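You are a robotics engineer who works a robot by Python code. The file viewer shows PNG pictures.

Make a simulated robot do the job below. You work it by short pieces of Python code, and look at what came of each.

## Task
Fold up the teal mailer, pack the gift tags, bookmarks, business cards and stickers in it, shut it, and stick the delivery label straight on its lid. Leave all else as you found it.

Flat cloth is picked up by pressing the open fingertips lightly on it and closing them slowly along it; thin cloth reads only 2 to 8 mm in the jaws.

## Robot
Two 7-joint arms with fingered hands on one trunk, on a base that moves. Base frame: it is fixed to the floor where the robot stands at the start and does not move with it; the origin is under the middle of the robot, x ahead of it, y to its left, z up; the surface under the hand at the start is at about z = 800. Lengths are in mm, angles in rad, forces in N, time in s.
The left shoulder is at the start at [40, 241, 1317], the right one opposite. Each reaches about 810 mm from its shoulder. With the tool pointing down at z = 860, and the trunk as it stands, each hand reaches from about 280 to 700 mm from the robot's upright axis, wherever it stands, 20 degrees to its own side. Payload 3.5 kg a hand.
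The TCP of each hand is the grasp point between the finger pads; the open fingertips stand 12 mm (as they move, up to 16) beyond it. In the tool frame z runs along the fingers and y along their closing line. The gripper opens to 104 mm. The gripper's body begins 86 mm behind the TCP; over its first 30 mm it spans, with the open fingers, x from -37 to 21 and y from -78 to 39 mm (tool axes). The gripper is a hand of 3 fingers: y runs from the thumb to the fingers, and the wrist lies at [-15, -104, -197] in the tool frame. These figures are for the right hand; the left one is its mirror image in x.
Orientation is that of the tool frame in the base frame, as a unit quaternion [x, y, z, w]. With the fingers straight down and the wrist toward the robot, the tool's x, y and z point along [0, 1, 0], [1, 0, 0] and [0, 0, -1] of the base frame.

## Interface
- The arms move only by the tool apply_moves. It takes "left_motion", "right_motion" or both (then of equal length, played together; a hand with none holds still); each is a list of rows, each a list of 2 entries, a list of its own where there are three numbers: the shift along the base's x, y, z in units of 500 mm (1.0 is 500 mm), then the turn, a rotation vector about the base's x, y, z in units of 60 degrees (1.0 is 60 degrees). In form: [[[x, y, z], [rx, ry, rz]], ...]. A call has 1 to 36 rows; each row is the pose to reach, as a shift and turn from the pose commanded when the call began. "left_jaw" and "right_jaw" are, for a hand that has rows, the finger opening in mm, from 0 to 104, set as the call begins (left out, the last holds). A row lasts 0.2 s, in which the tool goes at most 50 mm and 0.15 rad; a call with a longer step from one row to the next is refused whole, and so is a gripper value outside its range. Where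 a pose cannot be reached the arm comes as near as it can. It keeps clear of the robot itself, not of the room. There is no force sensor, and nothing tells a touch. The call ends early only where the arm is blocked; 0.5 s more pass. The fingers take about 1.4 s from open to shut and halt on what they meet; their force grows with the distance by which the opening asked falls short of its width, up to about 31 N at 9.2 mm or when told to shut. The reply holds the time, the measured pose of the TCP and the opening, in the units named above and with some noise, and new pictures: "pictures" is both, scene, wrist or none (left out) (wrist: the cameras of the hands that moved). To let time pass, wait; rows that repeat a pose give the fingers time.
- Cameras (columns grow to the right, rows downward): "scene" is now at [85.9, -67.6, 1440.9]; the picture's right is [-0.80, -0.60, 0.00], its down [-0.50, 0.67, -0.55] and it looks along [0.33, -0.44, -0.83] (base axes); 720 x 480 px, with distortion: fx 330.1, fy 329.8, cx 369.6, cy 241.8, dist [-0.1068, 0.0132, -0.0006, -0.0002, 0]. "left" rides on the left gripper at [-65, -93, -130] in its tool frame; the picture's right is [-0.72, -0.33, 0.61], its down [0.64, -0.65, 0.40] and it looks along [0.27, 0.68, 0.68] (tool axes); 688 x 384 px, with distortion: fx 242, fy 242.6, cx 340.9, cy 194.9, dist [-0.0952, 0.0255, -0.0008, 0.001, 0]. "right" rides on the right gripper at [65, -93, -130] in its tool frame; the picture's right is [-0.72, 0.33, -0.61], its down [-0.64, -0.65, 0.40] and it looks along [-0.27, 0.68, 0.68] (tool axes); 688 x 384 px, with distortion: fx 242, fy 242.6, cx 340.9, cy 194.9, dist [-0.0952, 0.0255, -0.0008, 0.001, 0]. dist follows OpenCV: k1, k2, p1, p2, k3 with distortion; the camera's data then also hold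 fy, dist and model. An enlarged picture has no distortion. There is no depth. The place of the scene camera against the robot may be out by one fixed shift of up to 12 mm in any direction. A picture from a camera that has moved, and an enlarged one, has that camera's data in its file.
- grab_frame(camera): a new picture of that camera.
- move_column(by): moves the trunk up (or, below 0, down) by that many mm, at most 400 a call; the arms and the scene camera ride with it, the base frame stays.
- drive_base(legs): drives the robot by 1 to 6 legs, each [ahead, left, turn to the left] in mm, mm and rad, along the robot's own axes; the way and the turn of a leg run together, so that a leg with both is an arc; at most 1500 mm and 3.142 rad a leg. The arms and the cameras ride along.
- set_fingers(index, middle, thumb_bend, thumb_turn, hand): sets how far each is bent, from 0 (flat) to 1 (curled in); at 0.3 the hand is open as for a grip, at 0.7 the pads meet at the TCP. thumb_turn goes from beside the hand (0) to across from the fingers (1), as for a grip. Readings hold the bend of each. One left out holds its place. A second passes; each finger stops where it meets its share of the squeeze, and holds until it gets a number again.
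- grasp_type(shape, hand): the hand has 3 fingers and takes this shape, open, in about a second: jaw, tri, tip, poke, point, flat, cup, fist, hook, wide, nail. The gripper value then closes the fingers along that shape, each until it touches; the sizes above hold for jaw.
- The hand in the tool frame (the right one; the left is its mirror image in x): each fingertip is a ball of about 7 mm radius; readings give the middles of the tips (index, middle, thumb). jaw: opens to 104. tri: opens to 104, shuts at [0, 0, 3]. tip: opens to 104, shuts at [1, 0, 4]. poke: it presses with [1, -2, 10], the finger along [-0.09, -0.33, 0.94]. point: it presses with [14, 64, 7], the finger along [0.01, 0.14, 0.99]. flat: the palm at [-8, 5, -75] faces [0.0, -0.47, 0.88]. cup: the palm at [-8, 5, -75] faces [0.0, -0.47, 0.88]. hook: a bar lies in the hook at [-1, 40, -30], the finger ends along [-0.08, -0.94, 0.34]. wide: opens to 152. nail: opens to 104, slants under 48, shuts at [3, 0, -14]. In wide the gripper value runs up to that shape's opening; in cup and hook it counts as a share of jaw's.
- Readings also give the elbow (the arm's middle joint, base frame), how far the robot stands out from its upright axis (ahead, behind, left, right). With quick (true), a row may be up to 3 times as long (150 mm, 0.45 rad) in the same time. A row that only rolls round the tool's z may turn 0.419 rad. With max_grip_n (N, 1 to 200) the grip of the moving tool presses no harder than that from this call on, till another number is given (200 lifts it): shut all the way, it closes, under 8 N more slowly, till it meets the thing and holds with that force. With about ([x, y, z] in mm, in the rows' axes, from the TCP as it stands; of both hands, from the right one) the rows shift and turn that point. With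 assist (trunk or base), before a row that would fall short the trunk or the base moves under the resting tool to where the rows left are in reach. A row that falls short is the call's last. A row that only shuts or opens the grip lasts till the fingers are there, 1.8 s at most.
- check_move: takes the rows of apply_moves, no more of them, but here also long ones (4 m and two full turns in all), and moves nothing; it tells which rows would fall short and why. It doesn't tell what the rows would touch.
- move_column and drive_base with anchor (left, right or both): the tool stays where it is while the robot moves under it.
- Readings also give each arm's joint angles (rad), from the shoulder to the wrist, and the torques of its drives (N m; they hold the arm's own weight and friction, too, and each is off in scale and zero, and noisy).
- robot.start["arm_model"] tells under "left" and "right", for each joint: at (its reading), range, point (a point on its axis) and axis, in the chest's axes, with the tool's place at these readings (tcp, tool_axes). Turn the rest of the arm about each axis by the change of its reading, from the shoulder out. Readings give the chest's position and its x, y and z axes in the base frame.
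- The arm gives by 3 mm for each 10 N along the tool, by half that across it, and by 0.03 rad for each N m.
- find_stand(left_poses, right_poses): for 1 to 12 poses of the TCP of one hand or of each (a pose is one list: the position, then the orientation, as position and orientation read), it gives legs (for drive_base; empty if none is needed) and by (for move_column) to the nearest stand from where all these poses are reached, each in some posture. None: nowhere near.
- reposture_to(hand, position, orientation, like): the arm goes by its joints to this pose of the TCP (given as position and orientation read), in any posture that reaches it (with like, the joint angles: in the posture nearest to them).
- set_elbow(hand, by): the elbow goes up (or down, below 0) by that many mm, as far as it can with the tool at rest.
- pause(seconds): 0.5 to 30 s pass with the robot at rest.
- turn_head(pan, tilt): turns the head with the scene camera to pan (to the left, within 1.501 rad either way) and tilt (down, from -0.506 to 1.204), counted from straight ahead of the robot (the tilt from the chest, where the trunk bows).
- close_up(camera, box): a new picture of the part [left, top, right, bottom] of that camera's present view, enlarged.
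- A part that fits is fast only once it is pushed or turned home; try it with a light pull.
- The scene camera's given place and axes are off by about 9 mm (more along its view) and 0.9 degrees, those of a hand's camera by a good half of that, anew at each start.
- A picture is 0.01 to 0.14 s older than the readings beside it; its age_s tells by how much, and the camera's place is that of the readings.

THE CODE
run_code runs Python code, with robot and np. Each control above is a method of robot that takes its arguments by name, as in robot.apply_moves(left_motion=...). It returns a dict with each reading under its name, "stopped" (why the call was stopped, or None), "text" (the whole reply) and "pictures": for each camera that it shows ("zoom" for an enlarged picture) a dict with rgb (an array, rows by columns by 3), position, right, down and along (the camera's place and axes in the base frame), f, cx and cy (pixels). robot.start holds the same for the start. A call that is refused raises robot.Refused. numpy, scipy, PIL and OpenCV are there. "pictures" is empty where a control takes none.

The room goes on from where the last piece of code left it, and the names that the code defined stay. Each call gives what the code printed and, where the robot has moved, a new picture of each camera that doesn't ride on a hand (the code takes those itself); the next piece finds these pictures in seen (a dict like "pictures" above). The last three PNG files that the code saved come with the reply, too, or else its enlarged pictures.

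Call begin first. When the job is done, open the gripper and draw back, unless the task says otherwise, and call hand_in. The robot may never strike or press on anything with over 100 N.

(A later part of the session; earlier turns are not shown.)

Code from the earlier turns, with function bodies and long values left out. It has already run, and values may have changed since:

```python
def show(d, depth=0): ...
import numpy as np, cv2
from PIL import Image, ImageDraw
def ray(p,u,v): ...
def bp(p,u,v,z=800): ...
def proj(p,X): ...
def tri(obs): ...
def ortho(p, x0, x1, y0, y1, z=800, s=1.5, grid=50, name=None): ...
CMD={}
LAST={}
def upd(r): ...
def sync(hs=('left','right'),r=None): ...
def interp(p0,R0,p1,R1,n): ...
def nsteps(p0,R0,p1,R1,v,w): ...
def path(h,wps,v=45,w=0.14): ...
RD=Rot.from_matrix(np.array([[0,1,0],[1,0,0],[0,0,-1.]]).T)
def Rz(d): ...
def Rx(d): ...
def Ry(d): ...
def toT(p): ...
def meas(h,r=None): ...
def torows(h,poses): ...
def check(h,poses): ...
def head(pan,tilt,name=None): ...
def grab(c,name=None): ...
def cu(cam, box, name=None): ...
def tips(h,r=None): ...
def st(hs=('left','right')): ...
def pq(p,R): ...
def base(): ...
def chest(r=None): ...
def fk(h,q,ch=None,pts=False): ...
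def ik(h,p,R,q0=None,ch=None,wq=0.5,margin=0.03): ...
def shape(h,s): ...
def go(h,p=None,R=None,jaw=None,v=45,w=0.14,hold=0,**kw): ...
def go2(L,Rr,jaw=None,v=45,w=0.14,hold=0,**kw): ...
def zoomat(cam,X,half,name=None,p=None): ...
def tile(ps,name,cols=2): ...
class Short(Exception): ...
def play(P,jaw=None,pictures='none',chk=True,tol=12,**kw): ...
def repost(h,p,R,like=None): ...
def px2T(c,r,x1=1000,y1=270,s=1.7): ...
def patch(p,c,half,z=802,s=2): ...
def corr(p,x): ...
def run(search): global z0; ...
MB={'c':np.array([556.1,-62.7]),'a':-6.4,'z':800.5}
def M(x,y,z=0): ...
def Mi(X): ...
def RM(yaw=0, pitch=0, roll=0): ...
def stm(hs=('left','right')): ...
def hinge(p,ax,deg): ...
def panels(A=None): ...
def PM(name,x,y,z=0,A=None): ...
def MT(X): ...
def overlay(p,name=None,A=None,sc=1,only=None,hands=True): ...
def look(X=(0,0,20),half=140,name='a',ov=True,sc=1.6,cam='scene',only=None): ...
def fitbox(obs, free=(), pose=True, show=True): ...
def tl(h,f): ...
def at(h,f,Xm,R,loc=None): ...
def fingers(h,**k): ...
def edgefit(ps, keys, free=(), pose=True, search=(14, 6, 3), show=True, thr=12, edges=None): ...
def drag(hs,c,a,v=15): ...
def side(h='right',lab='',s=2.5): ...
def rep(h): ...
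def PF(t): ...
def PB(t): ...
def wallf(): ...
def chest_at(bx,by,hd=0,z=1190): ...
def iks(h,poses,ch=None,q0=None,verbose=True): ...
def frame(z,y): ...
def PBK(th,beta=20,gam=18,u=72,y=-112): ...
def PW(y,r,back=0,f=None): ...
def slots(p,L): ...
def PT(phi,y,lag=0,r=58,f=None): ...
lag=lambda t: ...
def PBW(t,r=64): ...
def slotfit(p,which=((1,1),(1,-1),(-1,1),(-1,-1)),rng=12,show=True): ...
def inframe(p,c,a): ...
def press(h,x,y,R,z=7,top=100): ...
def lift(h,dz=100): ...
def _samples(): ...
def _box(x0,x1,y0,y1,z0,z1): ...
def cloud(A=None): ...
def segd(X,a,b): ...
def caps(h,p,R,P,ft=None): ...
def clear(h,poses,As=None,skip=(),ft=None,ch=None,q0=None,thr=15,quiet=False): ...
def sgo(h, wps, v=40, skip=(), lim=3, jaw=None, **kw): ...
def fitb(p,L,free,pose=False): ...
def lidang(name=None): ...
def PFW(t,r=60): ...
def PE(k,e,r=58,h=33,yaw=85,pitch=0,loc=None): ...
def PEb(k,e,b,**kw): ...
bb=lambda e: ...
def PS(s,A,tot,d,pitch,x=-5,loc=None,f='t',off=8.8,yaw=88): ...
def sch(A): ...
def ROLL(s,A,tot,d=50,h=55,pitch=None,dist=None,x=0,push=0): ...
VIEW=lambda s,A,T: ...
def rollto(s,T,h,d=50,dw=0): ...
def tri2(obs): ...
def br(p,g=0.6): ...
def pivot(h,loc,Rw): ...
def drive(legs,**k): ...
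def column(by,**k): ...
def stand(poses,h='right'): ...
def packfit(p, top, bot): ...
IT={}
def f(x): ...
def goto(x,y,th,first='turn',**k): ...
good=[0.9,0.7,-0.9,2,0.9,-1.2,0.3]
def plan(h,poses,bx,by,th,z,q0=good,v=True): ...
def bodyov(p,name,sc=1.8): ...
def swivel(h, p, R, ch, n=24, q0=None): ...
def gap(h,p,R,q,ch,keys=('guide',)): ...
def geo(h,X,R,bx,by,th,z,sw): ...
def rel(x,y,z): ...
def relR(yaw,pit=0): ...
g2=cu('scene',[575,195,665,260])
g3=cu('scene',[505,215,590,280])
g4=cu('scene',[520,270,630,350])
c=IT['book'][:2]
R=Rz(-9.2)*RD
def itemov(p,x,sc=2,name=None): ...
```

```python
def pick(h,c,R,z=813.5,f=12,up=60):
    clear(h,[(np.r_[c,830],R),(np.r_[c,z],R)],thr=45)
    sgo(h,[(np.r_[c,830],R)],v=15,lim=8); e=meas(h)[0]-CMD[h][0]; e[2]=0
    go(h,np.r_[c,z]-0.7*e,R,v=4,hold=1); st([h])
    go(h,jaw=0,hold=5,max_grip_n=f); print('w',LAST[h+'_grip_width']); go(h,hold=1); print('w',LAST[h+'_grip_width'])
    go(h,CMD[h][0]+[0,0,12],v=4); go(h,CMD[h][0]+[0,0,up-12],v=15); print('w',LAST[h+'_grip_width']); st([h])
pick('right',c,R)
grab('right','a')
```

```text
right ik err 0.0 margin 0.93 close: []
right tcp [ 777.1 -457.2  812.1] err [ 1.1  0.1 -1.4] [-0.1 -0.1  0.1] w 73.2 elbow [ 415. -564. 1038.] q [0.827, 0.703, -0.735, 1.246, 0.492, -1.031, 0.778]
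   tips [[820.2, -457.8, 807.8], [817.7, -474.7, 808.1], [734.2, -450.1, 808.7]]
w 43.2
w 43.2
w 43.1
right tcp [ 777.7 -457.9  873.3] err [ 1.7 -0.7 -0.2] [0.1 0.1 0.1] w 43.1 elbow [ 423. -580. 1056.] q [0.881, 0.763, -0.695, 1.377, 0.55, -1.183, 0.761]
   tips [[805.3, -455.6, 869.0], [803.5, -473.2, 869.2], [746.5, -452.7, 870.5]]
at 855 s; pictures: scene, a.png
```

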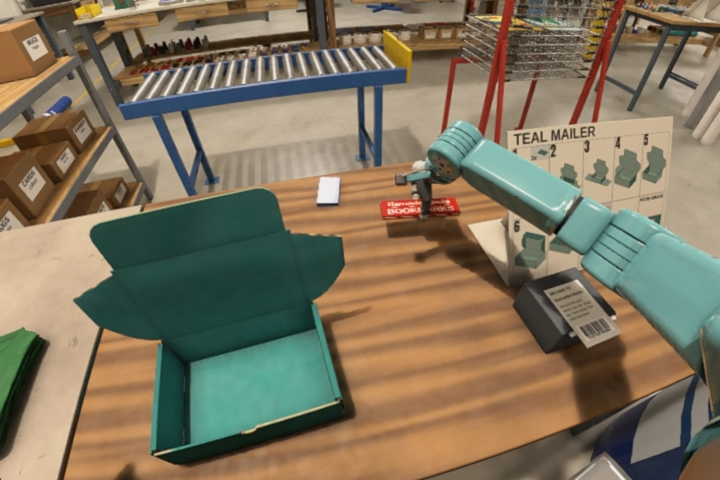

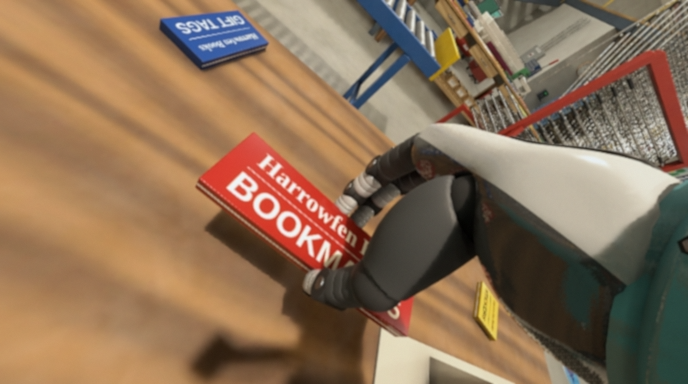

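```python
sgo('right',[(np.array([740,-430,935.]),Rz(-5)*RD),(np.array([590,-400,945.]),Rz(14)*RD)],v=25)
goto(0,-150,3,first='move'); st()
head(0.05,0.92)
p=look((0,0,40),130,'a',sc=1.4)
print(Mi(CMD['right'][0]))
```

```text
base (array([  -1.7, -147.1]), np.float64(3.3)) None [506.0, 240.0, 607.0, 587.0]
took 2.0
left tcp [ 321.2  170.1 1031.9] err [0. 0. 0.] [0. 0. 0.] w 30.7 elbow [  14.  387. 1286.] q [0.656, 1.862, -0.593, 2.416, 1.808, -0.719, -0.161]
   tips [[333.9, 150.9, 1027.6], [344.8, 163.9, 1028.3], [304.5, 185.3, 1029.2]]
right tcp [ 457.  -419.3  943.6] err [0. 0. 0.] [0. 0. 0.] w 43.8 elbow [ 175. -651. 1106.] q [0.592, 1.175, -0.593, 2.288, 0.757, -1.309, 0.881]
   tips [[483.2, -410.2, 939.3], [485.0, -428.3, 940.0], [425.6, -422.2, 940.7]]
[ -55.841 -333.96   141.6  ]
at 861 s; pictures: scene, a.png
```

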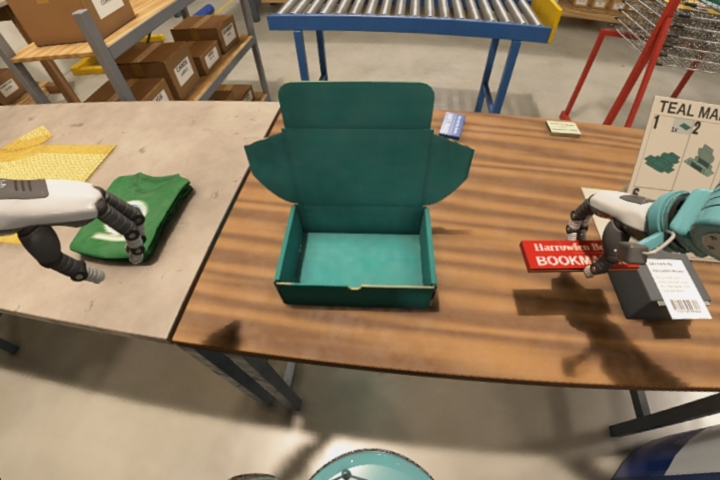

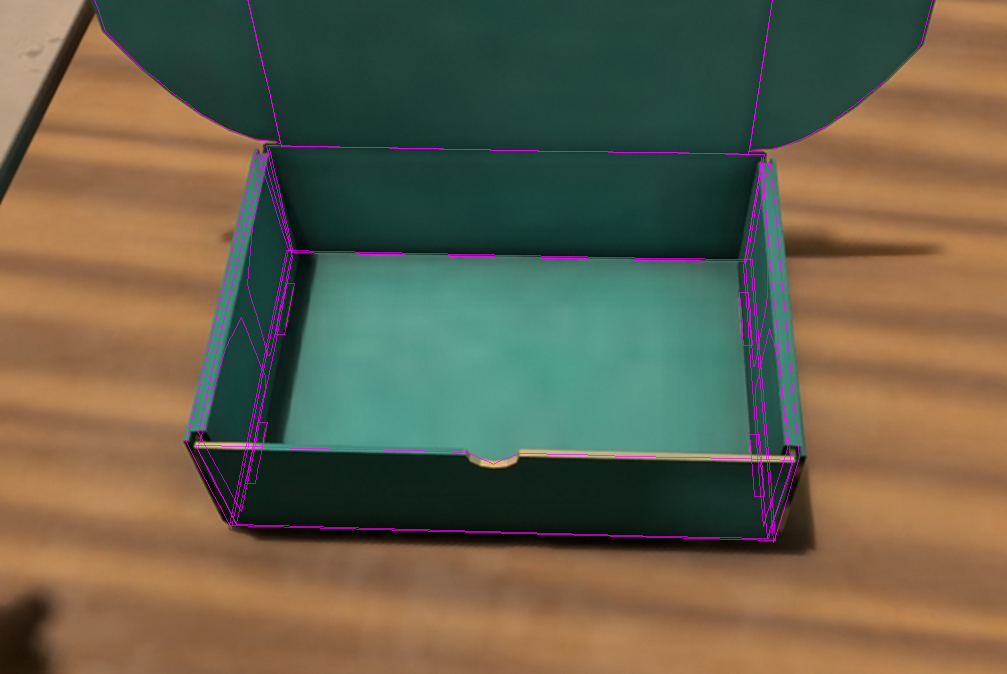

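```python
print(MB)
def place(h,x,y,z,R,w,via=None):
    sgo(h,(via or [])+[(M(x-6,y,125),R)],v=25)
    clear(h,[(M(x,y,60),R),(M(x,y,z),R)],thr=20,skip=('base',))
    sgo(h,[(M(x,y,z+14),R)],v=15,skip=('base',)); e=meas(h)[0]-CMD[h][0]
    go(h,M(x,y,z)-0.7*e,R,v=3,hold=1); stm([h])
    go(h,jaw=w-6,hold=2); go(h,jaw=w,hold=2); print(LAST[h+'_grip_width'])
    go(h,CMD[h][0]+[0,0,20],v=5); go(h,M(x-8,y,125),v=20)
place('right',10,0,12.5,RM(0,0),62,via=[(M(-30,-150,135),RM(0,0))])
sgo('right',[(M(-40,-200,170),RM(10,0)),(np.array([470,-430,1060.]),Rz(10)*RD)],v=35)
p=look((0,0,40),130,'a',sc=1.4,only=('f','b'))
```

```text
{'c': array([490.286, -82.365]), 'a': 3.858264843073873, 'z': 802.0}
right ik err 0.0 margin 0.44 close: [('mid1', 'b', 12, 1), ('mid2', 'b', 15, 1), ('mid1', 'lid', 16, 0), ('mid2', 'lid', 19, 0), ('idx1', 'b', 20, 1)]
right M [ 9.5  0.4 13.4] err [-0.9 -0.3  0.9] [0.1 0.2 0.1] w 43.6 tips [[36.4, 7.1, 9.0], [36.5, -11.1, 9.7], [-24.3, 0.8, 9.7]] q [0.87, 0.04, -1.19, 1.45, 0.12, -1.44, 1.17]
61.6
at 875 s; pictures: scene, a.png
```

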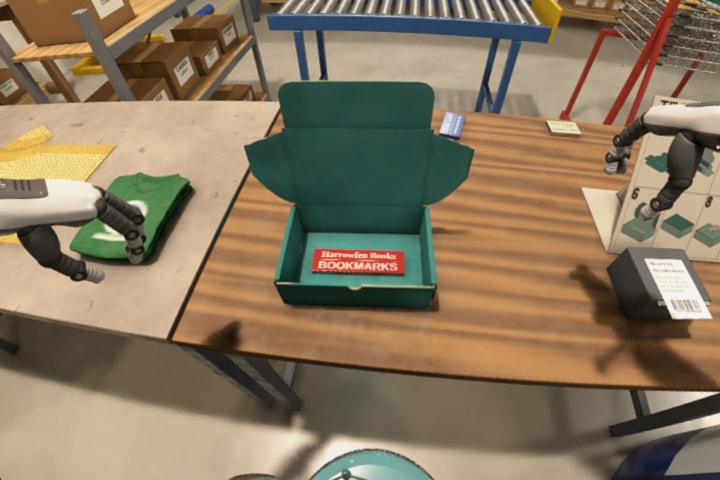

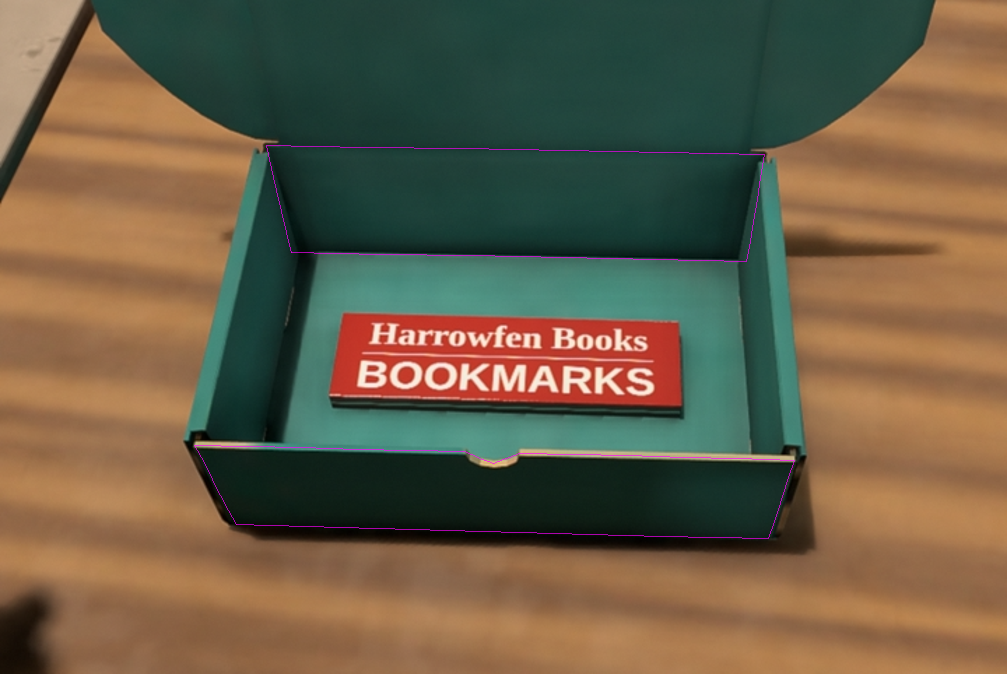

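```python
column(125)
goto(40,-345,3,first='move'); goto(40,-345,70); goto(135,-345,70); st()
c=IT['tags'][:2]
R=Rz(76.7)*Rx(10)*RD; print(R.apply([-15,-104,-197]).round())
R2=Rz(76.7)*Rx(-10)*RD; print(R2.apply([-15,-104,-197]).round())
```

```text
chest [  15. -149. 1338.] None
base (array([  40.7, -349.2]), np.float64(3.6)) None [526.0, 240.0, 610.0, 575.0]
took 2.0
base (array([  36.2, -344.8]), np.float64(69.6)) None [525.0, 240.0, 610.0, 575.0]
took 3.8
base (array([ 137.9, -346.4]), np.float64(69.7)) None [526.0, 240.0, 610.0, 575.0]
took 1.5
left tcp [ -24.2   78.2 1158.1] err [0. 0. 0.] [0. 0. 0.] w 30.7 elbow [-350. -117. 1368.] q [0.559, 1.7, -0.501, 2.328, 1.731, -0.862, -0.117]
   tips [[-1.5, 81.9, 1153.8], [-9.0, 97.2, 1154.6], [-44.9, 69.0, 1155.3]]
right tcp [ 585.4  -28.5 1184.5] err [0. 0. 0.] [0. 0. 0.] w 61.6 elbow [ 664. -360. 1246.] q [0.866, 1.059, -0.478, 2.128, 1.058, -1.58, 0.62]
   tips [[588.3, 10.2, 1180.4], [605.5, 6.3, 1180.1], [576.2, -66.4, 1181.7]]
[  24. -112.  191.]
[-43. -97. 197.]
at 884 s; pictures: scene
```

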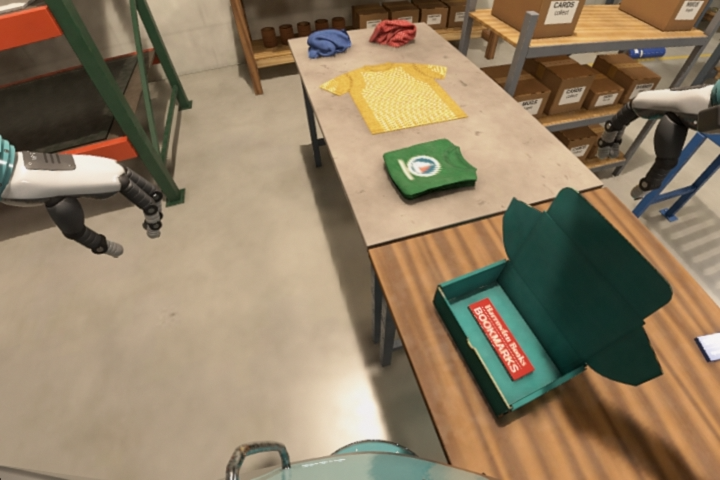

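```python
R=R2
sgo('right',[(np.array([760,-200,1184.]),Rz(76)*RD),(np.r_[c-[30,0],1080],R)],v=35,jaw=76)
column(-135); st(['right'])
W=[(np.r_[c,880],R),(np.r_[c,814],R)]
iks('right',W); print(check('right',W))
sgo('right',W[:1],v=25); st(['right'])
itemov(grab('right'),IT['tags'],1.6,'b')
```

```text
chest [ 155. -303. 1204.] None
right tcp [ 936.4 -281.3  946.7] err [0. 0. 0.] [0. 0. 0.] w 76.2 elbow [ 655. -504. 1233.] q [1.047, 1.806, -1.375, 1.222, 2.381, -0.679, -1.117]
   tips [[941.5, -236.6, 941.6], [957.5, -239.8, 944.7], [926.0, -326.2, 943.6]]
r e 0.0 margin 0.17 j5 [ 0.98  1.58 -1.47  0.87  2.69 -0.7  -1.44] elb [ 677. -454. 1188.] wr [ 923. -379. 1077.]
r e 0.0 margin 0.03 j5 [ 0.64  1.39 -1.2   0.63  2.83 -0.72 -1.62] elb [ 678. -425. 1137.] wr [ 923. -379. 1011.]
every row is in reach
right fingertips at the last pose, as now bent (base frame): [[808.0, -587.0, 808.0], [821.0, -597.0, 811.0], [759.0, -665.0, 810.0]]
right tcp [ 964.6 -280.9  878.4] err [-1.3  0.8 -1.6] [-0. -0. -0.] w 76.2 elbow [ 677. -457. 1189.] q [1.065, 1.581, -1.553, 0.874, 2.674, -0.695, -1.422]
   tips [[969.7, -236.2, 873.4], [985.7, -239.4, 876.4], [954.4, -325.8, 875.2]]
at 891 s; pictures: scene, b.png
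```

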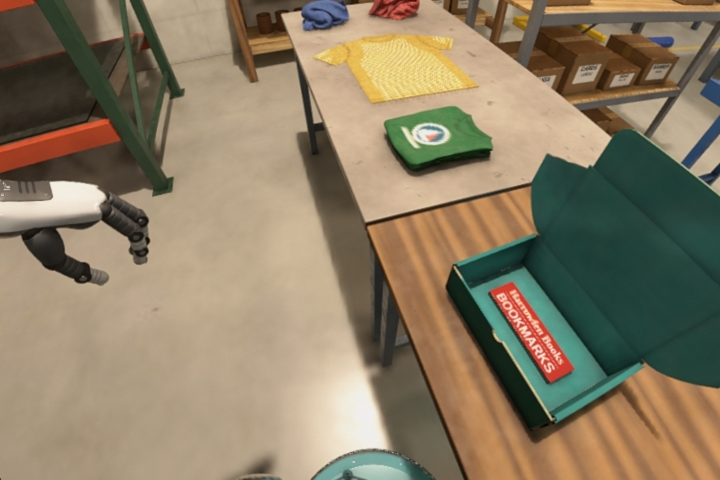

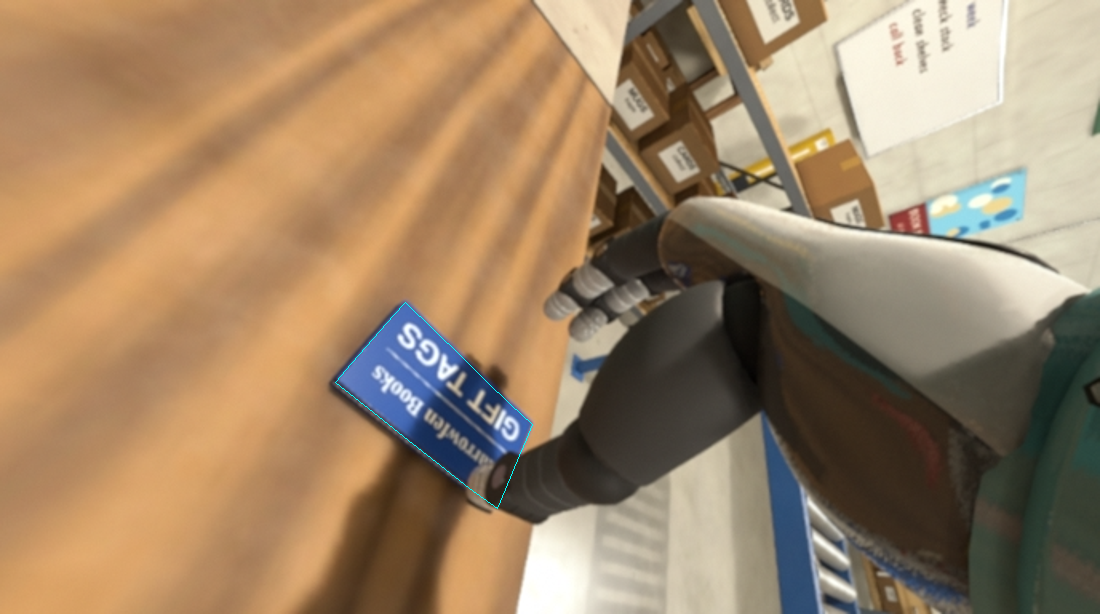

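```python
R=Rz(76.7)*Rx(-7.5)*RD
print(check('right',[(np.r_[c,850],R),(np.r_[c,812],R)]))
pick('right',c-[2,0],R,z=813,f=14)
RTAG=R
grab('right','a')
```

```text
every row is in reach
right fingertips at the last pose, as now bent (base frame): [[808.0, -587.0, 806.0], [821.0, -597.0, 808.0], [759.0, -665.0, 808.0]]
right ik err 0.0 margin 0.03 close: []
right tcp [ 963.3 -281.9  811.7] err [-0.7  0.2 -1.3] [ 0.3 -0.4  0.2] w 76.2 elbow [ 675. -419. 1128.] q [0.637, 1.349, -1.159, 0.543, 2.796, -0.801, -1.607]
   tips [[968.0, -237.1, 807.2], [984.1, -240.3, 809.6], [953.1, -326.8, 808.2]]
w 49.9
w 48.9
w 48.6
right tcp [ 963.8 -282.7  872.3] err [-0.2 -0.5 -0.7] [ 0.1 -0.3  0.2] w 48.6 elbow [ 681. -451. 1179.] q [0.648, 1.545, -1.141, 0.799, 2.716, -0.757, -1.456]
   tips [[965.4, -252.2, 867.7], [982.7, -255.1, 870.0], [955.6, -316.2, 868.5]]
at 899 s; pictures: scene, a.png
```

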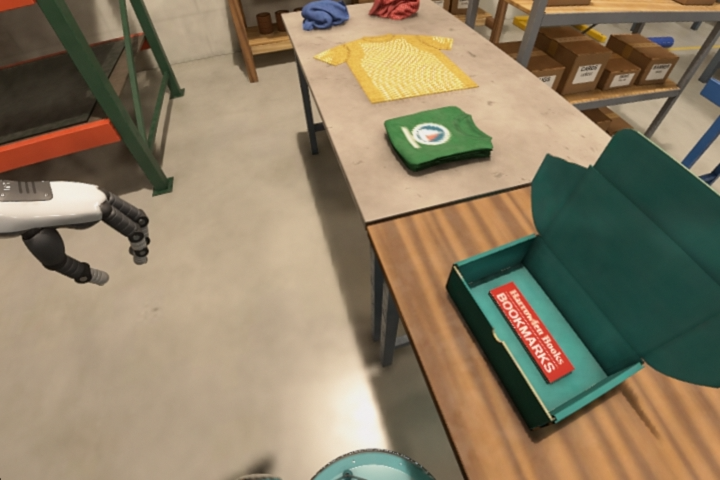

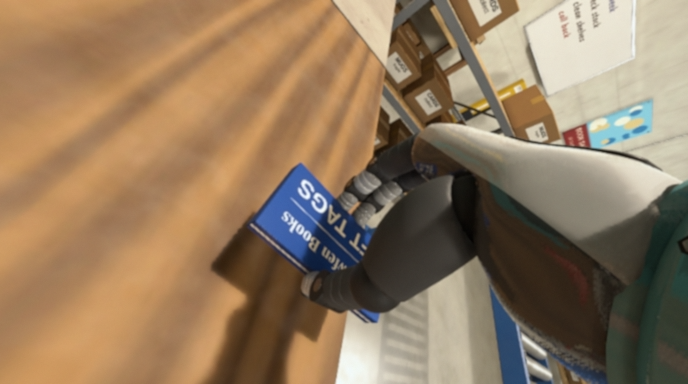

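```python
Rl_=Rx(-7.5)
sgo('right',[(np.array([900,-285,1000.]),R),(np.array([820,-270,1060.]),R)],v=25)
column(130)
sgo('right',[(rel(430,-330,1190),Rz(base()[1]+5)*Rl_*RD)],v=25); print(LAST['right_grip_width'])
goto(30,-170,70); goto(30,-170,3); goto(0,-150,3); print(LAST['right_grip_width'])
column(-125); st()
head(0.05,0.92)
```

```text
chest [ 146. -330. 1336.] None
49.1
base (array([  31.5, -168.2]), np.float64(69.6)) None [496.0, 240.0, 611.0, 588.0]
took 1.9
base (array([  27.7, -167.9]), np.float64(3.3)) None [496.0, 240.0, 610.0, 589.0]
took 4.0
base (array([  -0.1, -156.3]), np.float64(3.1)) None [494.0, 240.0, 612.0, 587.0]
took 1.3
48.5
chest [  44. -150. 1215.] None
left tcp [ 324.9  167.1 1029. ] err [0. 0. 0.] [0. 0. 0.] w 30.7 elbow [  18.  383. 1283.] q [0.641, 1.859, -0.6, 2.417, 1.787, -0.703, -0.155]
   tips [[337.4, 147.8, 1024.7], [348.4, 160.7, 1025.5], [308.2, 182.3, 1026.2]]
right tcp [ 448.1 -456.7 1067.8] err [0. 0. 0.] [0. 0. 0.] w 48.5 elbow [ 192. -663. 1138.] q [0.843, 1.206, -0.386, 2.339, 1.063, -1.649, 0.689]
   tips [[476.8, -446.7, 1064.2], [480.1, -462.6, 1065.5], [414.2, -462.0, 1064.6]]
at 917 s; pictures: scene
```

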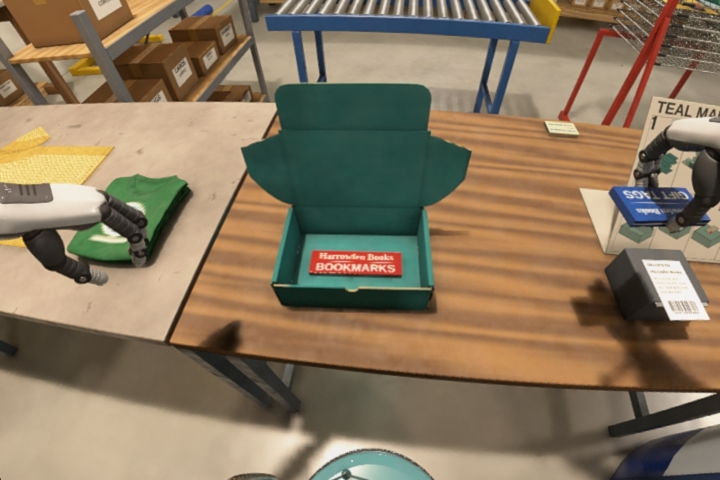

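```python
R=RM(0,0,-7.5)
place('right',9,-2,22.5,R,64,via=[(M(-30,-170,150),R)])
sgo('right',[(M(-40,-200,170),RM(10,0)),(np.array([450,-450,1060.]),Rz(10)*RD)],v=35)
p=look((0,0,40),130,'a',sc=1.4,only=('f','b'))
# stands for cards and stickers
for h,th in (('right',62),('left',-72)):
    for nm,yaw,roll in (('cards',0,0),('stick',-110,0)):
        X=np.r_[IT[nm][:2],813]; R=Rz(yaw)*Rx(roll)*RD; ch=chest_at(138,-615,th,1210); print(h,nm)
        seen_=[]
        for q0 in (good,[1.0,1.8,-1.4,1.2,-1.0,0.8,0.0],[1.0,1.8,-1.4,1.2,2.4,-0.7,2.5],[1.0,1.8,-1.4,1.2,1.4,-0.7,-1.5],[1.0,1.8,-1.4,1.2,-2.4,0.7,1.5]):
            q,e=ik(h,X,R,q0,ch,wq=1.0)
            if e<2: g,P=gap(h,X,R,q,ch); print('  ',q.round(2),P[3].round(),g)
```

```text
right ik err 0.0 margin 0.35 close: [('mid1', 'b', 12, 1), ('mid1', 'lid', 15, 0), ('mid2', 'b', 15, 1), ('mid2', 'lid', 18, 0), ('idx1', 'b', 19, 1)]
right M [10.3 -2.4 25.2] err [1.  0.4 1.4] [ 0.2 -0.4  0. ] w 48.0 tips [[40.2, 2.2, 20.3], [41.3, -13.9, 22.6], [-24.0, -3.8, 22.7]] q [0.98, -0.0, -1.31, 1.41, 0.16, -1.56, 1.2]
60.9
right cards
   [ 0.48  1.22 -0.56  0.94  0.87 -0.76  0.94] [ 658. -742. 1106.] (-24, 'fore')
   [ 1.19  1.32 -1.71  0.94 -1.98  0.56 -2.  ] [ 675. -725. 1155.] (11, 'fore')
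   [ 1.18  1.32 -1.7   0.94  1.16 -0.56  1.14] [ 675. -725. 1154.] (11, 'fore')
   [ 0.84  1.31 -1.2   0.94  1.05 -0.64  1.07] [ 670. -734. 1137.] (-1, 'fore')
right stick
   [ 0.88  1.55 -1.56  1.09 -1.57  1.38 -0.56] [ 660. -786. 1181.] (15, 'fore')
   [ 0.88  1.55 -1.56  1.09  1.57 -1.38  2.58] [ 660. -786. 1181.] (15, 'fore')
   [ 0.85  1.55 -1.53  1.09 -1.57  1.39 -0.56] [ 660. -787. 1181.] (15, 'fore')
left cards
   [ 0.51  1.6  -1.38  1.    1.42 -0.28  1.14] [ 679. -525. 1190.] (35, 'fore')
   [ 0.75  1.6  -1.62  1.   -1.73  0.29 -2.  ] [ 679. -524. 1190.] (35, 'fore')
   [ 0.75  1.6  -1.62  1.    1.41 -0.29  1.14] [ 679. -524. 1190.] (35, 'fore')
   [ 0.8   1.6  -1.66  1.    1.42 -0.29  1.13] [ 679. -523. 1189.] (35, 'fore')
left stick
   [ 0.4   1.04  0.    0.78  1.65 -1.3  -1.47] [ 657. -591. 1068.] (-38, 'fore')
   [ 0.99  1.31 -1.45  0.78 -0.51  0.99  1.45] [ 683. -597. 1141.] (7, 'fore')
   [ 0.75  1.29 -1.05  0.79  2.43 -1.03 -1.62] [ 680. -590. 1128.] (-2, 'fore')
   [ 0.62  1.26 -0.8   0.78 -0.86  1.07  1.56] [ 677. -587. 1118.] (-10, 'fore')
at 932 s; pictures: scene, a.png
```

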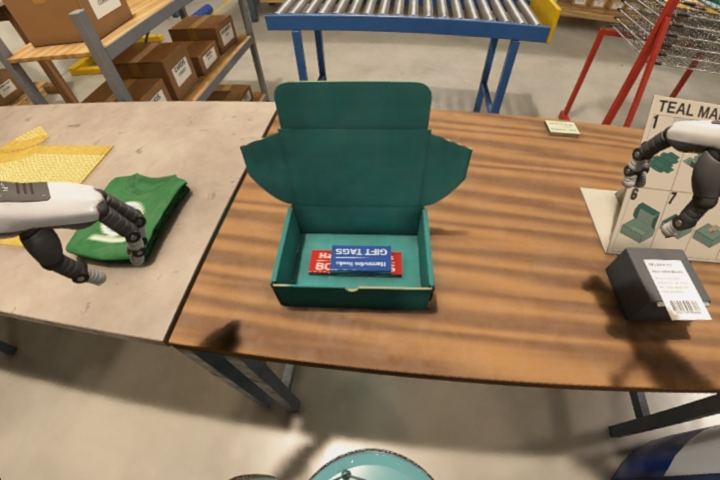

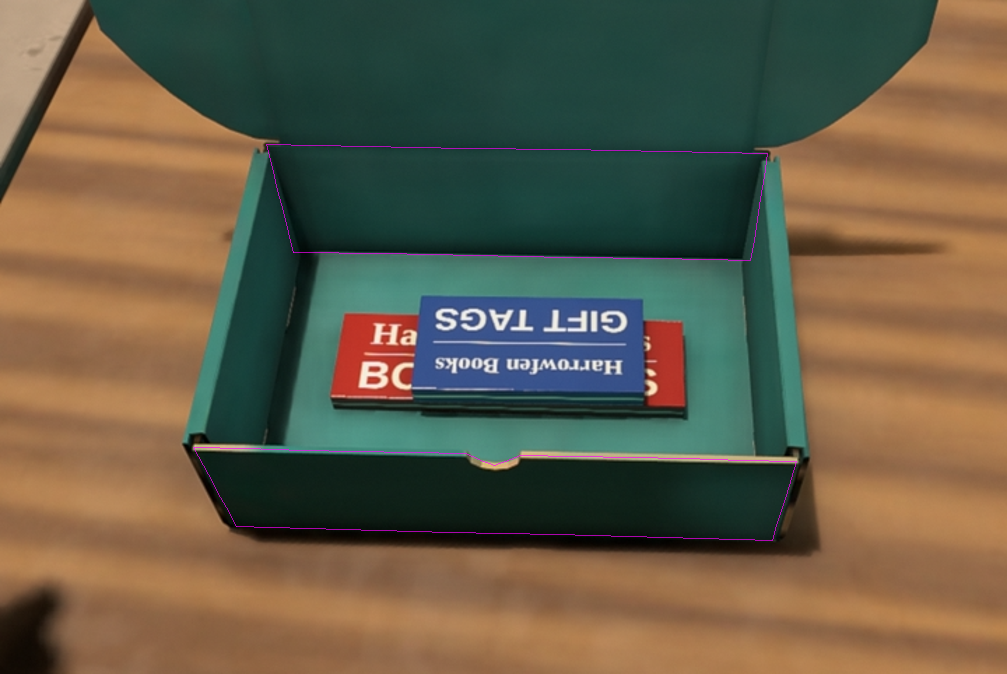

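```python
column(130)
goto(30,-380,3,first='move'); goto(30,-380,72); goto(40,-595,72); goto(146,-595,72); st()
head(-0.3,1.0)
```

```text
chest [  17. -152. 1342.] None
base (array([  31. , -373.6]), np.float64(2.9)) None [503.0, 240.0, 610.0, 595.0]
took 2.0
base (array([  29.6, -377.6]), np.float64(72.0)) None [502.0, 240.0, 610.0, 594.0]
took 4.1
base (array([  39.7, -593.6]), np.float64(71.7)) None [500.0, 240.0, 609.0, 595.0]
took 1.5
base (array([ 148.6, -596.5]), np.float64(71.6)) None [503.0, 240.0, 611.0, 593.0]
took 1.8
left tcp [ -30.1 -175.6 1157.4] err [0. 0. 0.] [0. 0. 0.] w 30.7 elbow [-351. -382. 1370.] q [0.557, 1.696, -0.517, 2.33, 1.714, -0.85, -0.113]
   tips [[-7.5, -170.9, 1153.1], [-15.7, -156.0, 1153.9], [-50.3, -185.7, 1154.6]]
right tcp [ 590.5 -285.4 1187.6] err [0. 0. 0.] [0. 0. 0.] w 61.0 elbow [ 685. -629. 1273.] q [0.806, 1.213, -0.466, 2.197, 1.136, -1.473, 0.642]
   tips [[591.7, -246.6, 1184.2], [609.0, -248.8, 1182.8], [582.4, -323.4, 1184.3]]
at 945 s; pictures: scene
```

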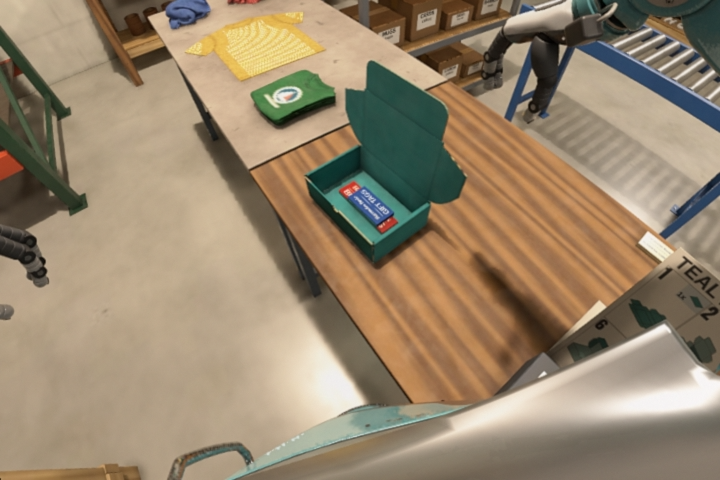

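```python
sgo('left',[(rel(400,150,1170),relR(-80,10)),(rel(390,70,1170),relR(-112,28))],v=30)
c=np.array([992.5,-595]); R=Rz(1.8)*RD
sgo('right',[(np.array([800,-400,1187.]),Rz(50)*RD),(np.r_[c-[15,0],1100],R)],v=35,jaw=76)
column(-118); st(['right'])
def gapnow(h='right'):
    g,P=gap(h,*meas(h),LAST[h+'_joint angles'],None); print('gap',g,'S',P[1].round(),'E',P[3].round(),'W',P[5].round(),'q',np.round(LAST[h+'_joint angles'],2))
gapnow()
pl=grab('left'); tile([pl,itemov(grab('right'),np.r_[c,-88.2,85,55,11],1)],'a',cols=1)
```

```text
chest [ 163. -557. 1227.] None
right tcp [ 976.9 -596.4  983.5] err [0. 0. 0.] [0. 0. 0.] w 74.0 elbow [ 658. -742. 1310.] q [0.627, 1.974, -1.203, 1.415, 1.421, -0.579, 1.079]
   tips [[1019.9, -589.1, 979.6], [1021.6, -605.8, 979.3], [930.4, -597.8, 980.5]]
gap (141, 'fore') S [ 398. -613. 1224.] E [ 659. -739. 1311.] W [ 874. -615. 1181.] q [ 0.63  1.97 -1.2   1.42  1.42 -0.58  1.08]
at 953 s; pictures: scene, a.png
```

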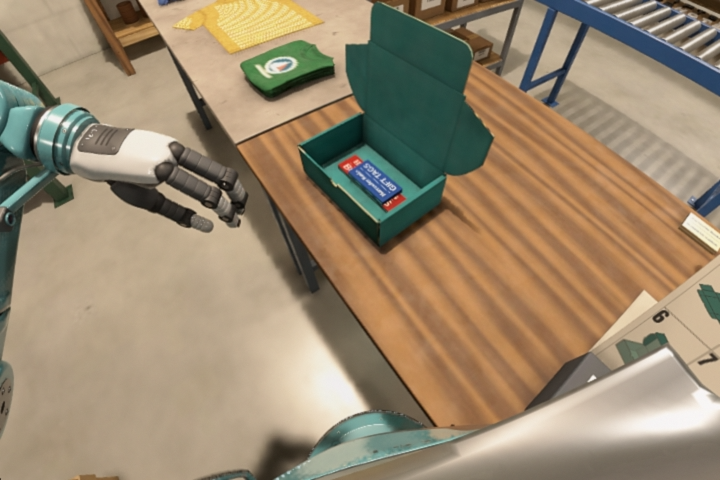

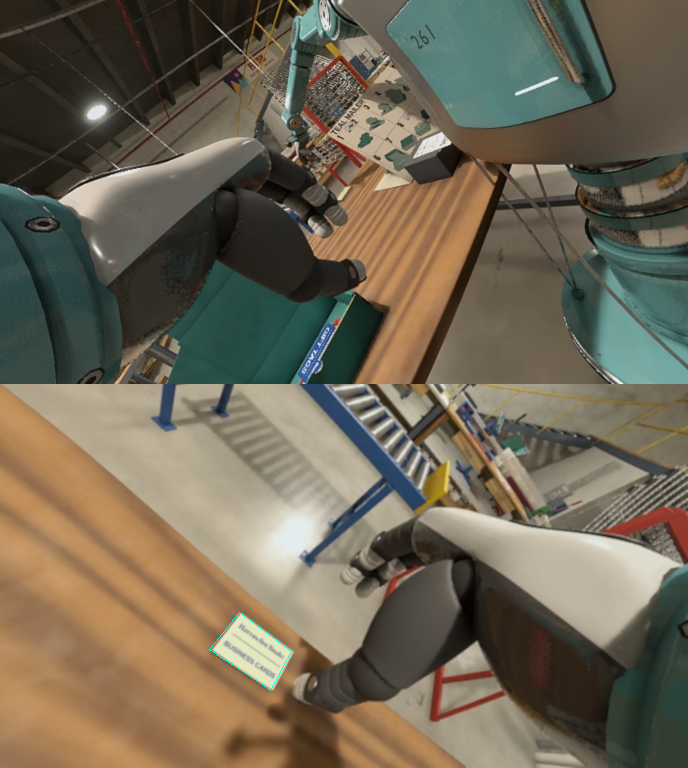

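```python
def elbow(h,by):
    r=upd(robot.set_elbow(hand=h,by=float(by))); print('elbow',r['stopped'],(meas(h)[0]-CMD[h][0]).round(1)); gapnow(h)
sgo('right',[(np.r_[c,940],R)],v=20); gapnow()
elbow('right',45)
sgo('right',[(np.r_[c,880],R)],v=15,lim=15); gapnow()
elbow('right',30)
z=zoomat('left',[716,-600,1090],70); tile([br(z),itemov(grab('right'),np.r_[c,-88.2,85,55,11],1)],'a',cols=1)
```

```text
gap (115, 'fore') S [ 398. -613. 1224.] E [ 675. -723. 1277.] W [ 891. -612. 1137.] q [ 0.61  1.84 -1.23  1.27  1.42 -0.52  1.05]
elbow None [ 1.3  1.2 -0.9]
gap (126, 'fore') S [ 398. -614. 1222.] E [ 682. -659. 1317.] W [ 890. -613. 1136.] q [-0.17  2.   -0.93  1.28  1.91 -0.21  0.97]
gap (90, 'fore') S [ 398. -614. 1222.] E [ 695. -640. 1274.] W [ 890. -613. 1075.] q [-0.55  1.91 -0.69  1.18  1.74 -0.1   1.22]
elbow None [ 1.1  1.9 -1.7]
gap (90, 'fore') S [ 398. -614. 1222.] E [ 695. -639. 1275.] W [ 890. -613. 1076.] q [-0.55  1.91 -0.7   1.18  1.74 -0.1   1.22]
at 957 s; pictures: scene, a.png
```

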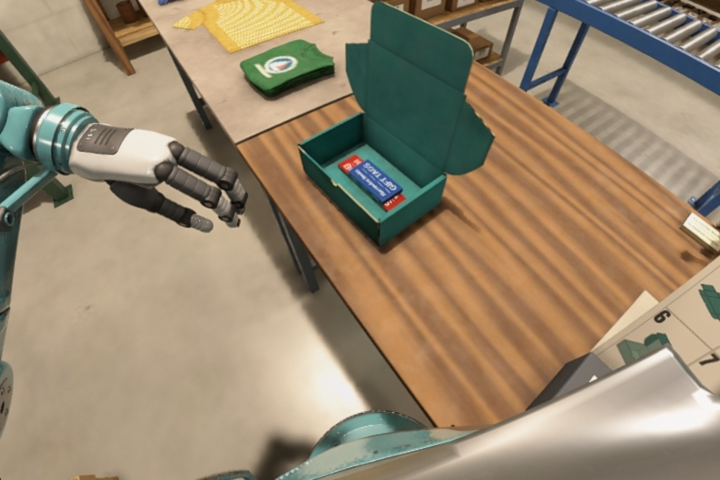

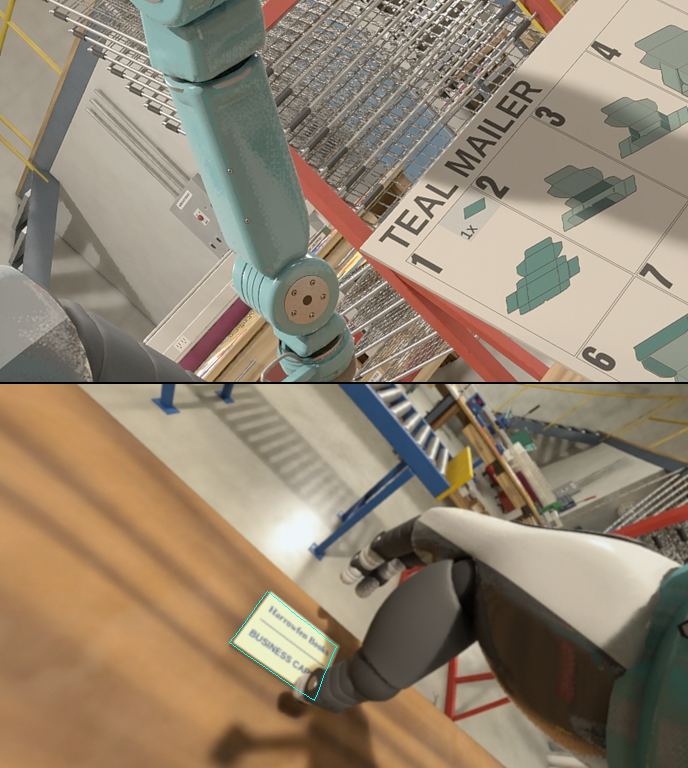

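```python
c=c+[0,1]
sgo('right',[(np.r_[c,845],R)],v=12,lim=15); gapnow()
pick('right',c,R,z=813,f=14,up=70); gapnow()
grab('right','a')
```

```text
gap (69, 'fore') S [ 397. -612. 1218.] E [ 699. -621. 1246.] W [ 889. -612. 1041.] q [-0.86  1.91 -0.5   1.11  1.72 -0.02  1.34]
right ik err 0.0 margin 0.06 close: []
right tcp [ 993.8 -594.   813.8] err [1.3 0.1 0.8] [-0.2 -0.  -0.1] w 74.0 elbow [ 698. -652. 1207.] q [-1.105, 1.735, -0.019, 1.011, 1.433, -0.162, 1.374]
   tips [[1036.9, -586.7, 809.7], [1038.5, -603.4, 809.5], [947.4, -595.4, 811.0]]
w 48.9
w 48.9
w 48.9
right tcp [ 995.5 -593.8  882.8] err [ 3.   0.3 -0.2] [-0.  0.  0.] w 48.9 elbow [ 692. -649. 1276.] q [-0.435, 1.883, -0.724, 1.182, 1.682, -0.15, 1.211]
   tips [[1026.6, -586.8, 879.5], [1026.7, -603.5, 878.4], [961.4, -595.7, 879.7]]
gap (93, 'fore') S [ 399. -614. 1222.] E [ 695. -651. 1274.] W [ 892. -614. 1080.] q [-0.44  1.88 -0.72  1.18  1.68 -0.15  1.21]
at 967 s; pictures: scene, a.png
```

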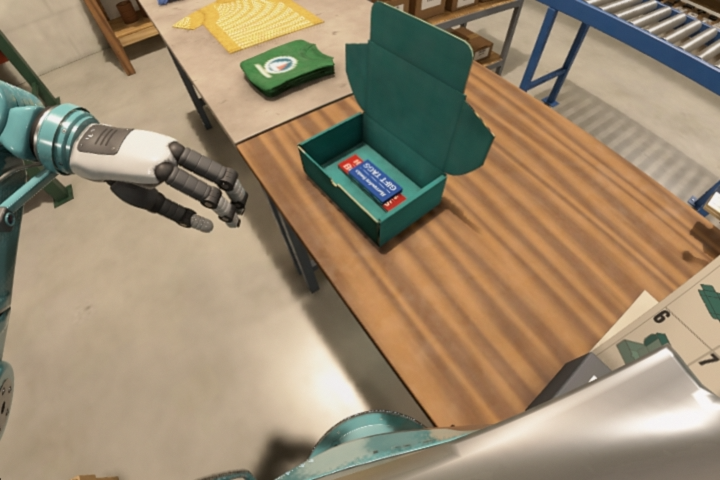

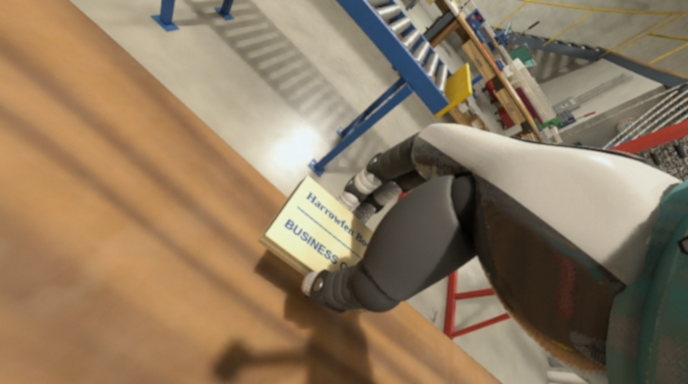

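```python
sgo('right',[(np.array([970,-570,1000.]),R),(np.array([860,-420,1080.]),Rz(15)*RD)],v=25,lim=15); gapnow(); print(LAST['right_grip_width'])
W=[(np.array([700,-370,1080.]),Rz(30)*RD),(np.array([540,-320,1020.]),Rz(30)*RD),(M(-15,-100,170),RM(10,0)),(M(3,-6,125),RM(0,0)),(M(9,-6,34),RM(0,0))]
P=path('right',W,45); iks('right',P[::3]+[P[-1]]); clear('right',P,thr=30); print(check('right',P[:36]))
```

```text
gap (177, 'thb1') S [ 398. -612. 1222.] E [ 617. -644. 1429.] W [ 765. -459. 1279.] q [ 0.04  2.39 -0.58  1.82  1.6  -0.57  1.33]
48.5
r e 0.0 margin 0.12 j2 [ 0.08  2.44 -0.57  1.98  1.48 -0.56  1.47] elb [ 603. -646. 1441.] wr [ 726. -455. 1277.]
r e 0.0 margin 0.07 j2 [ 0.12  2.5  -0.36  2.31  1.28 -0.67  1.74] elb [ 585. -648. 1457.] wr [ 617. -435. 1277.]
r e 4.5 margin 0.03 j4 [-0.27  2.54  0.16  2.48  1.18 -0.97  2.28] elb [ 595. -551. 1443.] wr [ 499. -392. 1234.]
r e 0.0 margin 0.03 j2 [-0.92  2.54  0.84  2.22  1.24 -1.47  2.44] elb [ 617. -439. 1339.] wr [ 420. -305. 1193.]
r e 54.4 margin 0.03 j2 [-1.12  2.54  0.99  1.92  1.22 -1.38  2.39] elb [ 621. -420. 1293.] wr [ 443. -237. 1177.]
r e 108.6 margin 0.03 j1 [-1.12  2.54  0.84  1.79  1.2  -1.09  2.44] elb [ 623. -421. 1289.] wr [ 489. -222. 1144.]
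r e 134.5 margin 0.03 j2 [-1.12  2.54  0.7   1.8   1.14 -0.93  2.51] elb [ 625. -422. 1286.] wr [ 509. -238. 1110.]
right ik err 134.5 margin 0.03 close: [('mid1', 'b', 13, 17), ('mid1', 'lid', 15, 17), ('mid2', 'b', 16, 17), ('mid2', 'lid', 18, 17), ('idx1', 'b', 19, 17), ('idx1', 'lid', 20, 17), ('idx2', 'b', 22, 17), ('idx2', 'lid', 23, 17), ('mid2', 'base', 24, 17), ('idx2', 'base', 25, 17), ('thb2', 'base', 25, 17), ('mid1', 'dr', 28, 9)]
every row is in reach
right fingertips at the last pose, as now bent (base frame): [[462.0, -275.0, 833.0], [456.0, -292.0, 833.0], [398.0, -261.0, 834.0]]
at 970 s; pictures: scene
```

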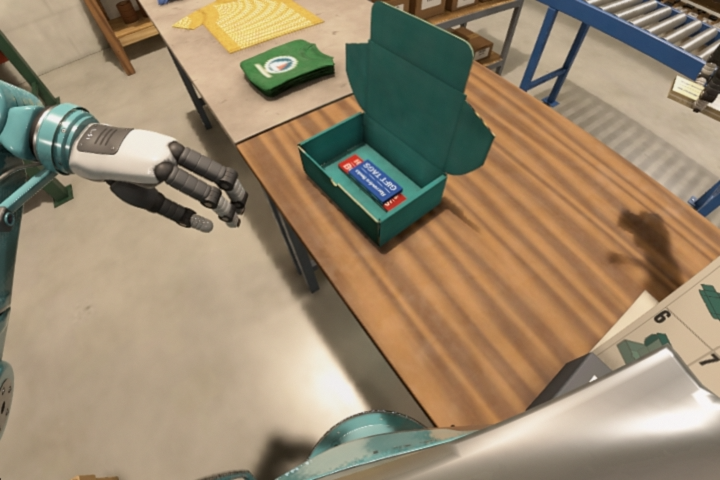

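```python
cc=np.array([720,-385.]); Rc=Rz(10)*RD
W=[(np.r_[cc+[60,0],980],Rc),(np.r_[cc,880],Rc),(np.r_[cc,828],Rc)]
P=path('right',W,30); iks('right',P[::3]+[P[-1]]); clear('right',P,thr=60)
sgo('right',W[:2],v=25,lim=15); gapnow()
sgo('right',W[2:],v=15,lim=15); gapnow()
e=meas('right')[0]-CMD['right'][0]
go('right',np.r_[cc,813.3]-0.7*e,v=3,hold=1); st(['right'])
go('right',jaw=60,hold=2); go('right',jaw=72,hold=2)
go('right',np.r_[cc,835],v=6); sgo('right',[(np.r_[cc+[20,0],900],Rc)],v=20,lim=15); gapnow()
IT['cards']=np.r_[cc,-80,85,55,11]
itemov(grab('right'),IT['cards'],1.4,'a')
```

```text
r e 0.0 margin 0.18 j2 [ 0.    2.39 -0.56  1.9   1.44 -0.57  1.55] elb [ 619. -636. 1427.] wr [ 746. -453. 1257.]
r e 0.0 margin 0.30 j2 [-0.13  2.26 -0.4   2.04  1.1  -0.78  1.98] elb [ 647. -620. 1393.] wr [ 696. -427. 1197.]
r e 0.0 margin 0.38 j4 [-0.41  2.13 -0.19  2.13  0.84 -0.96  2.27] elb [ 675. -596. 1342.] wr [ 650. -418. 1127.]
r e 0.0 margin 0.29 j1 [-0.86  2.13  0.06  2.09  0.64 -1.03  2.54] elb [ 686. -550. 1289.] wr [ 620. -418. 1051.]
r e 0.0 margin 0.15 j1 [-1.    2.15  0.12  2.04  0.59 -1.01  2.61] elb [ 687. -536. 1270.] wr [ 620. -418. 1025.]
right ik err 0.0 margin 0.15 close: [('cam', 'dr', 53, 9)]
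gap (118, 'fore') S [ 398. -612. 1222.] E [ 690. -579. 1295.] W [ 620. -416. 1078.] q [-0.72  2.05  0.05  2.14  0.7  -1.09  2.4 ]
gap (99, 'fore') S [ 398. -612. 1222.] E [ 692. -552. 1260.] W [ 621. -416. 1026.] q [-1.02  2.08  0.2   2.03  0.6  -1.05  2.52]
right tcp [ 721.4 -385.2  814. ] err [1.7 0.4 2. ] [0.2 0.  0.2] w 48.4 elbow [ 688. -541. 1251.] q [-1.075, 2.11, 0.201, 2.0, 0.569, -1.026, 2.58]
   tips [[751.1, -373.7, 810.7], [753.7, -390.2, 809.6], [687.5, -389.9, 810.6]]
gap (118, 'fore') S [ 399. -612. 1223.] E [ 689. -598. 1308.] W [ 641. -418. 1099.] q [-0.56  2.03 -0.06  2.12  0.75 -1.04  2.3 ]
at 980 s; pictures: scene, a.png
```

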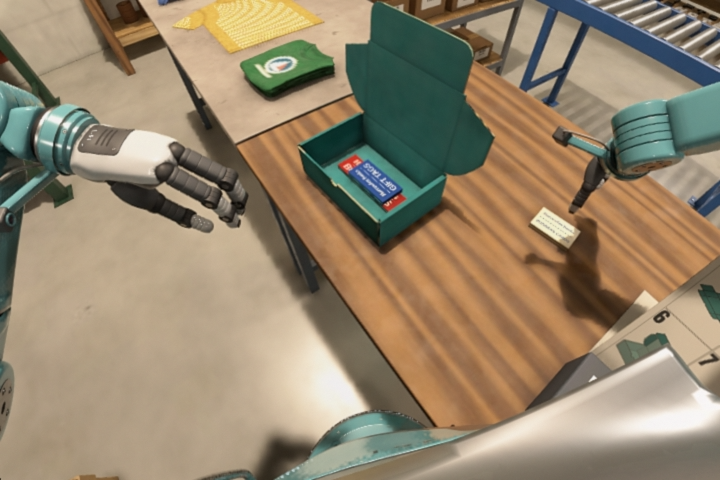

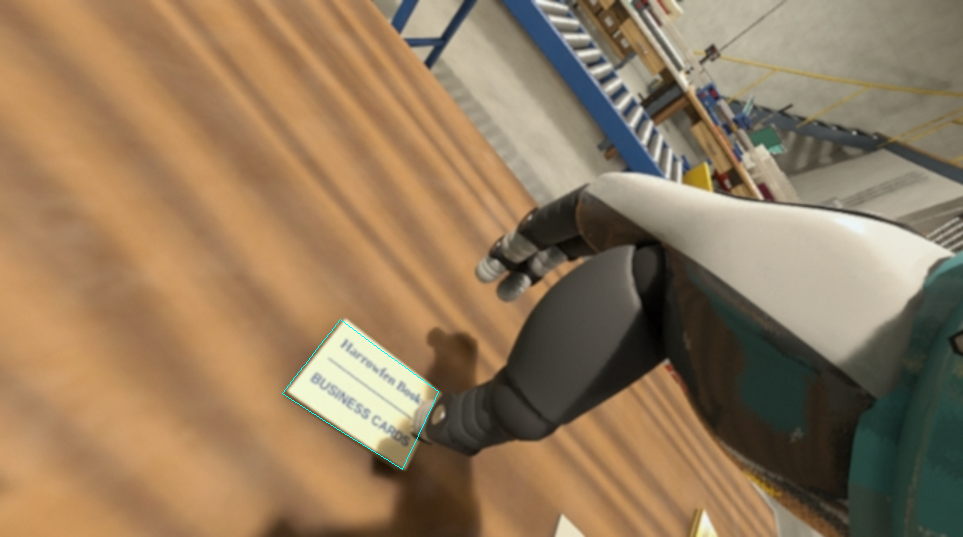

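```python
c=IT['stick'][:2]; R=Rz(-113.9)*RD
W=[(np.array([830,-430,1030.]),Rz(0)*RD),(np.array([900,-600,1050.]),Rz(-45)*RD),(np.array([870,-780,1030.]),Rz(-100)*RD),(np.r_[c,960],R),(np.r_[c,813],R)]
P=path('right',W,30); iks('right',P[::4]+[P[-1]]); clear('right',P,thr=60); print(len(P),check('right',path('right',W,90,0.3)))
```

```text
r e 0.0 margin 0.39 j4 [-0.42  2.05 -0.17  2.12  0.82 -1.01  2.26] elb [ 684. -609. 1326.] wr [ 654. -423. 1119.]
r e 0.0 margin 0.33 j2 [-0.04  2.23 -0.47  2.02  1.17 -0.86  1.98] elb [ 649. -640. 1392.] wr [ 711. -441. 1206.]
r e 0.0 margin 0.27 j2 [ 0.1   2.3  -0.67  1.92  1.4  -0.92  1.97] elb [ 632. -663. 1410.] wr [ 756. -483. 1236.]
r e 0.0 margin 0.28 j2 [ 0.16  2.28 -0.85  1.71  1.61 -1.03  1.99] elb [ 632. -679. 1404.] wr [ 815. -537. 1247.]
r e 0.0 margin 0.29 j2 [ 0.2   2.27 -1.07  1.6   1.83 -1.14  2.19] elb [ 633. -691. 1398.] wr [ 844. -605. 1236.]
r e 0.0 margin 0.41 j2 [ 0.25  2.16 -1.32  1.4   2.04 -1.22  2.31] elb [ 648. -708. 1367.] wr [ 874. -687. 1204.]
r e 0.0 margin 0.56 j7 [ 0.23  1.91 -1.43  1.26  2.1  -1.11  2.44] elb [ 677. -709. 1295.] wr [ 876. -713. 1098.]
r e 0.0 margin 0.54 j7 [ 0.21  1.65 -1.45  1.04  2.08 -1.06  2.46] elb [ 688. -703. 1217.] wr [ 876. -713. 1010.]
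right ik err 0.0 margin 0.25 close: [('fore', 'guide', 41, 27)]
28 every row is in reach
right fingertips at the last pose, as now bent (base frame): [[448.0, -1110.0, 810.0], [437.0, -1098.0, 810.0], [507.0, -1046.0, 811.0]]
at 980 s; pictures: scene
```

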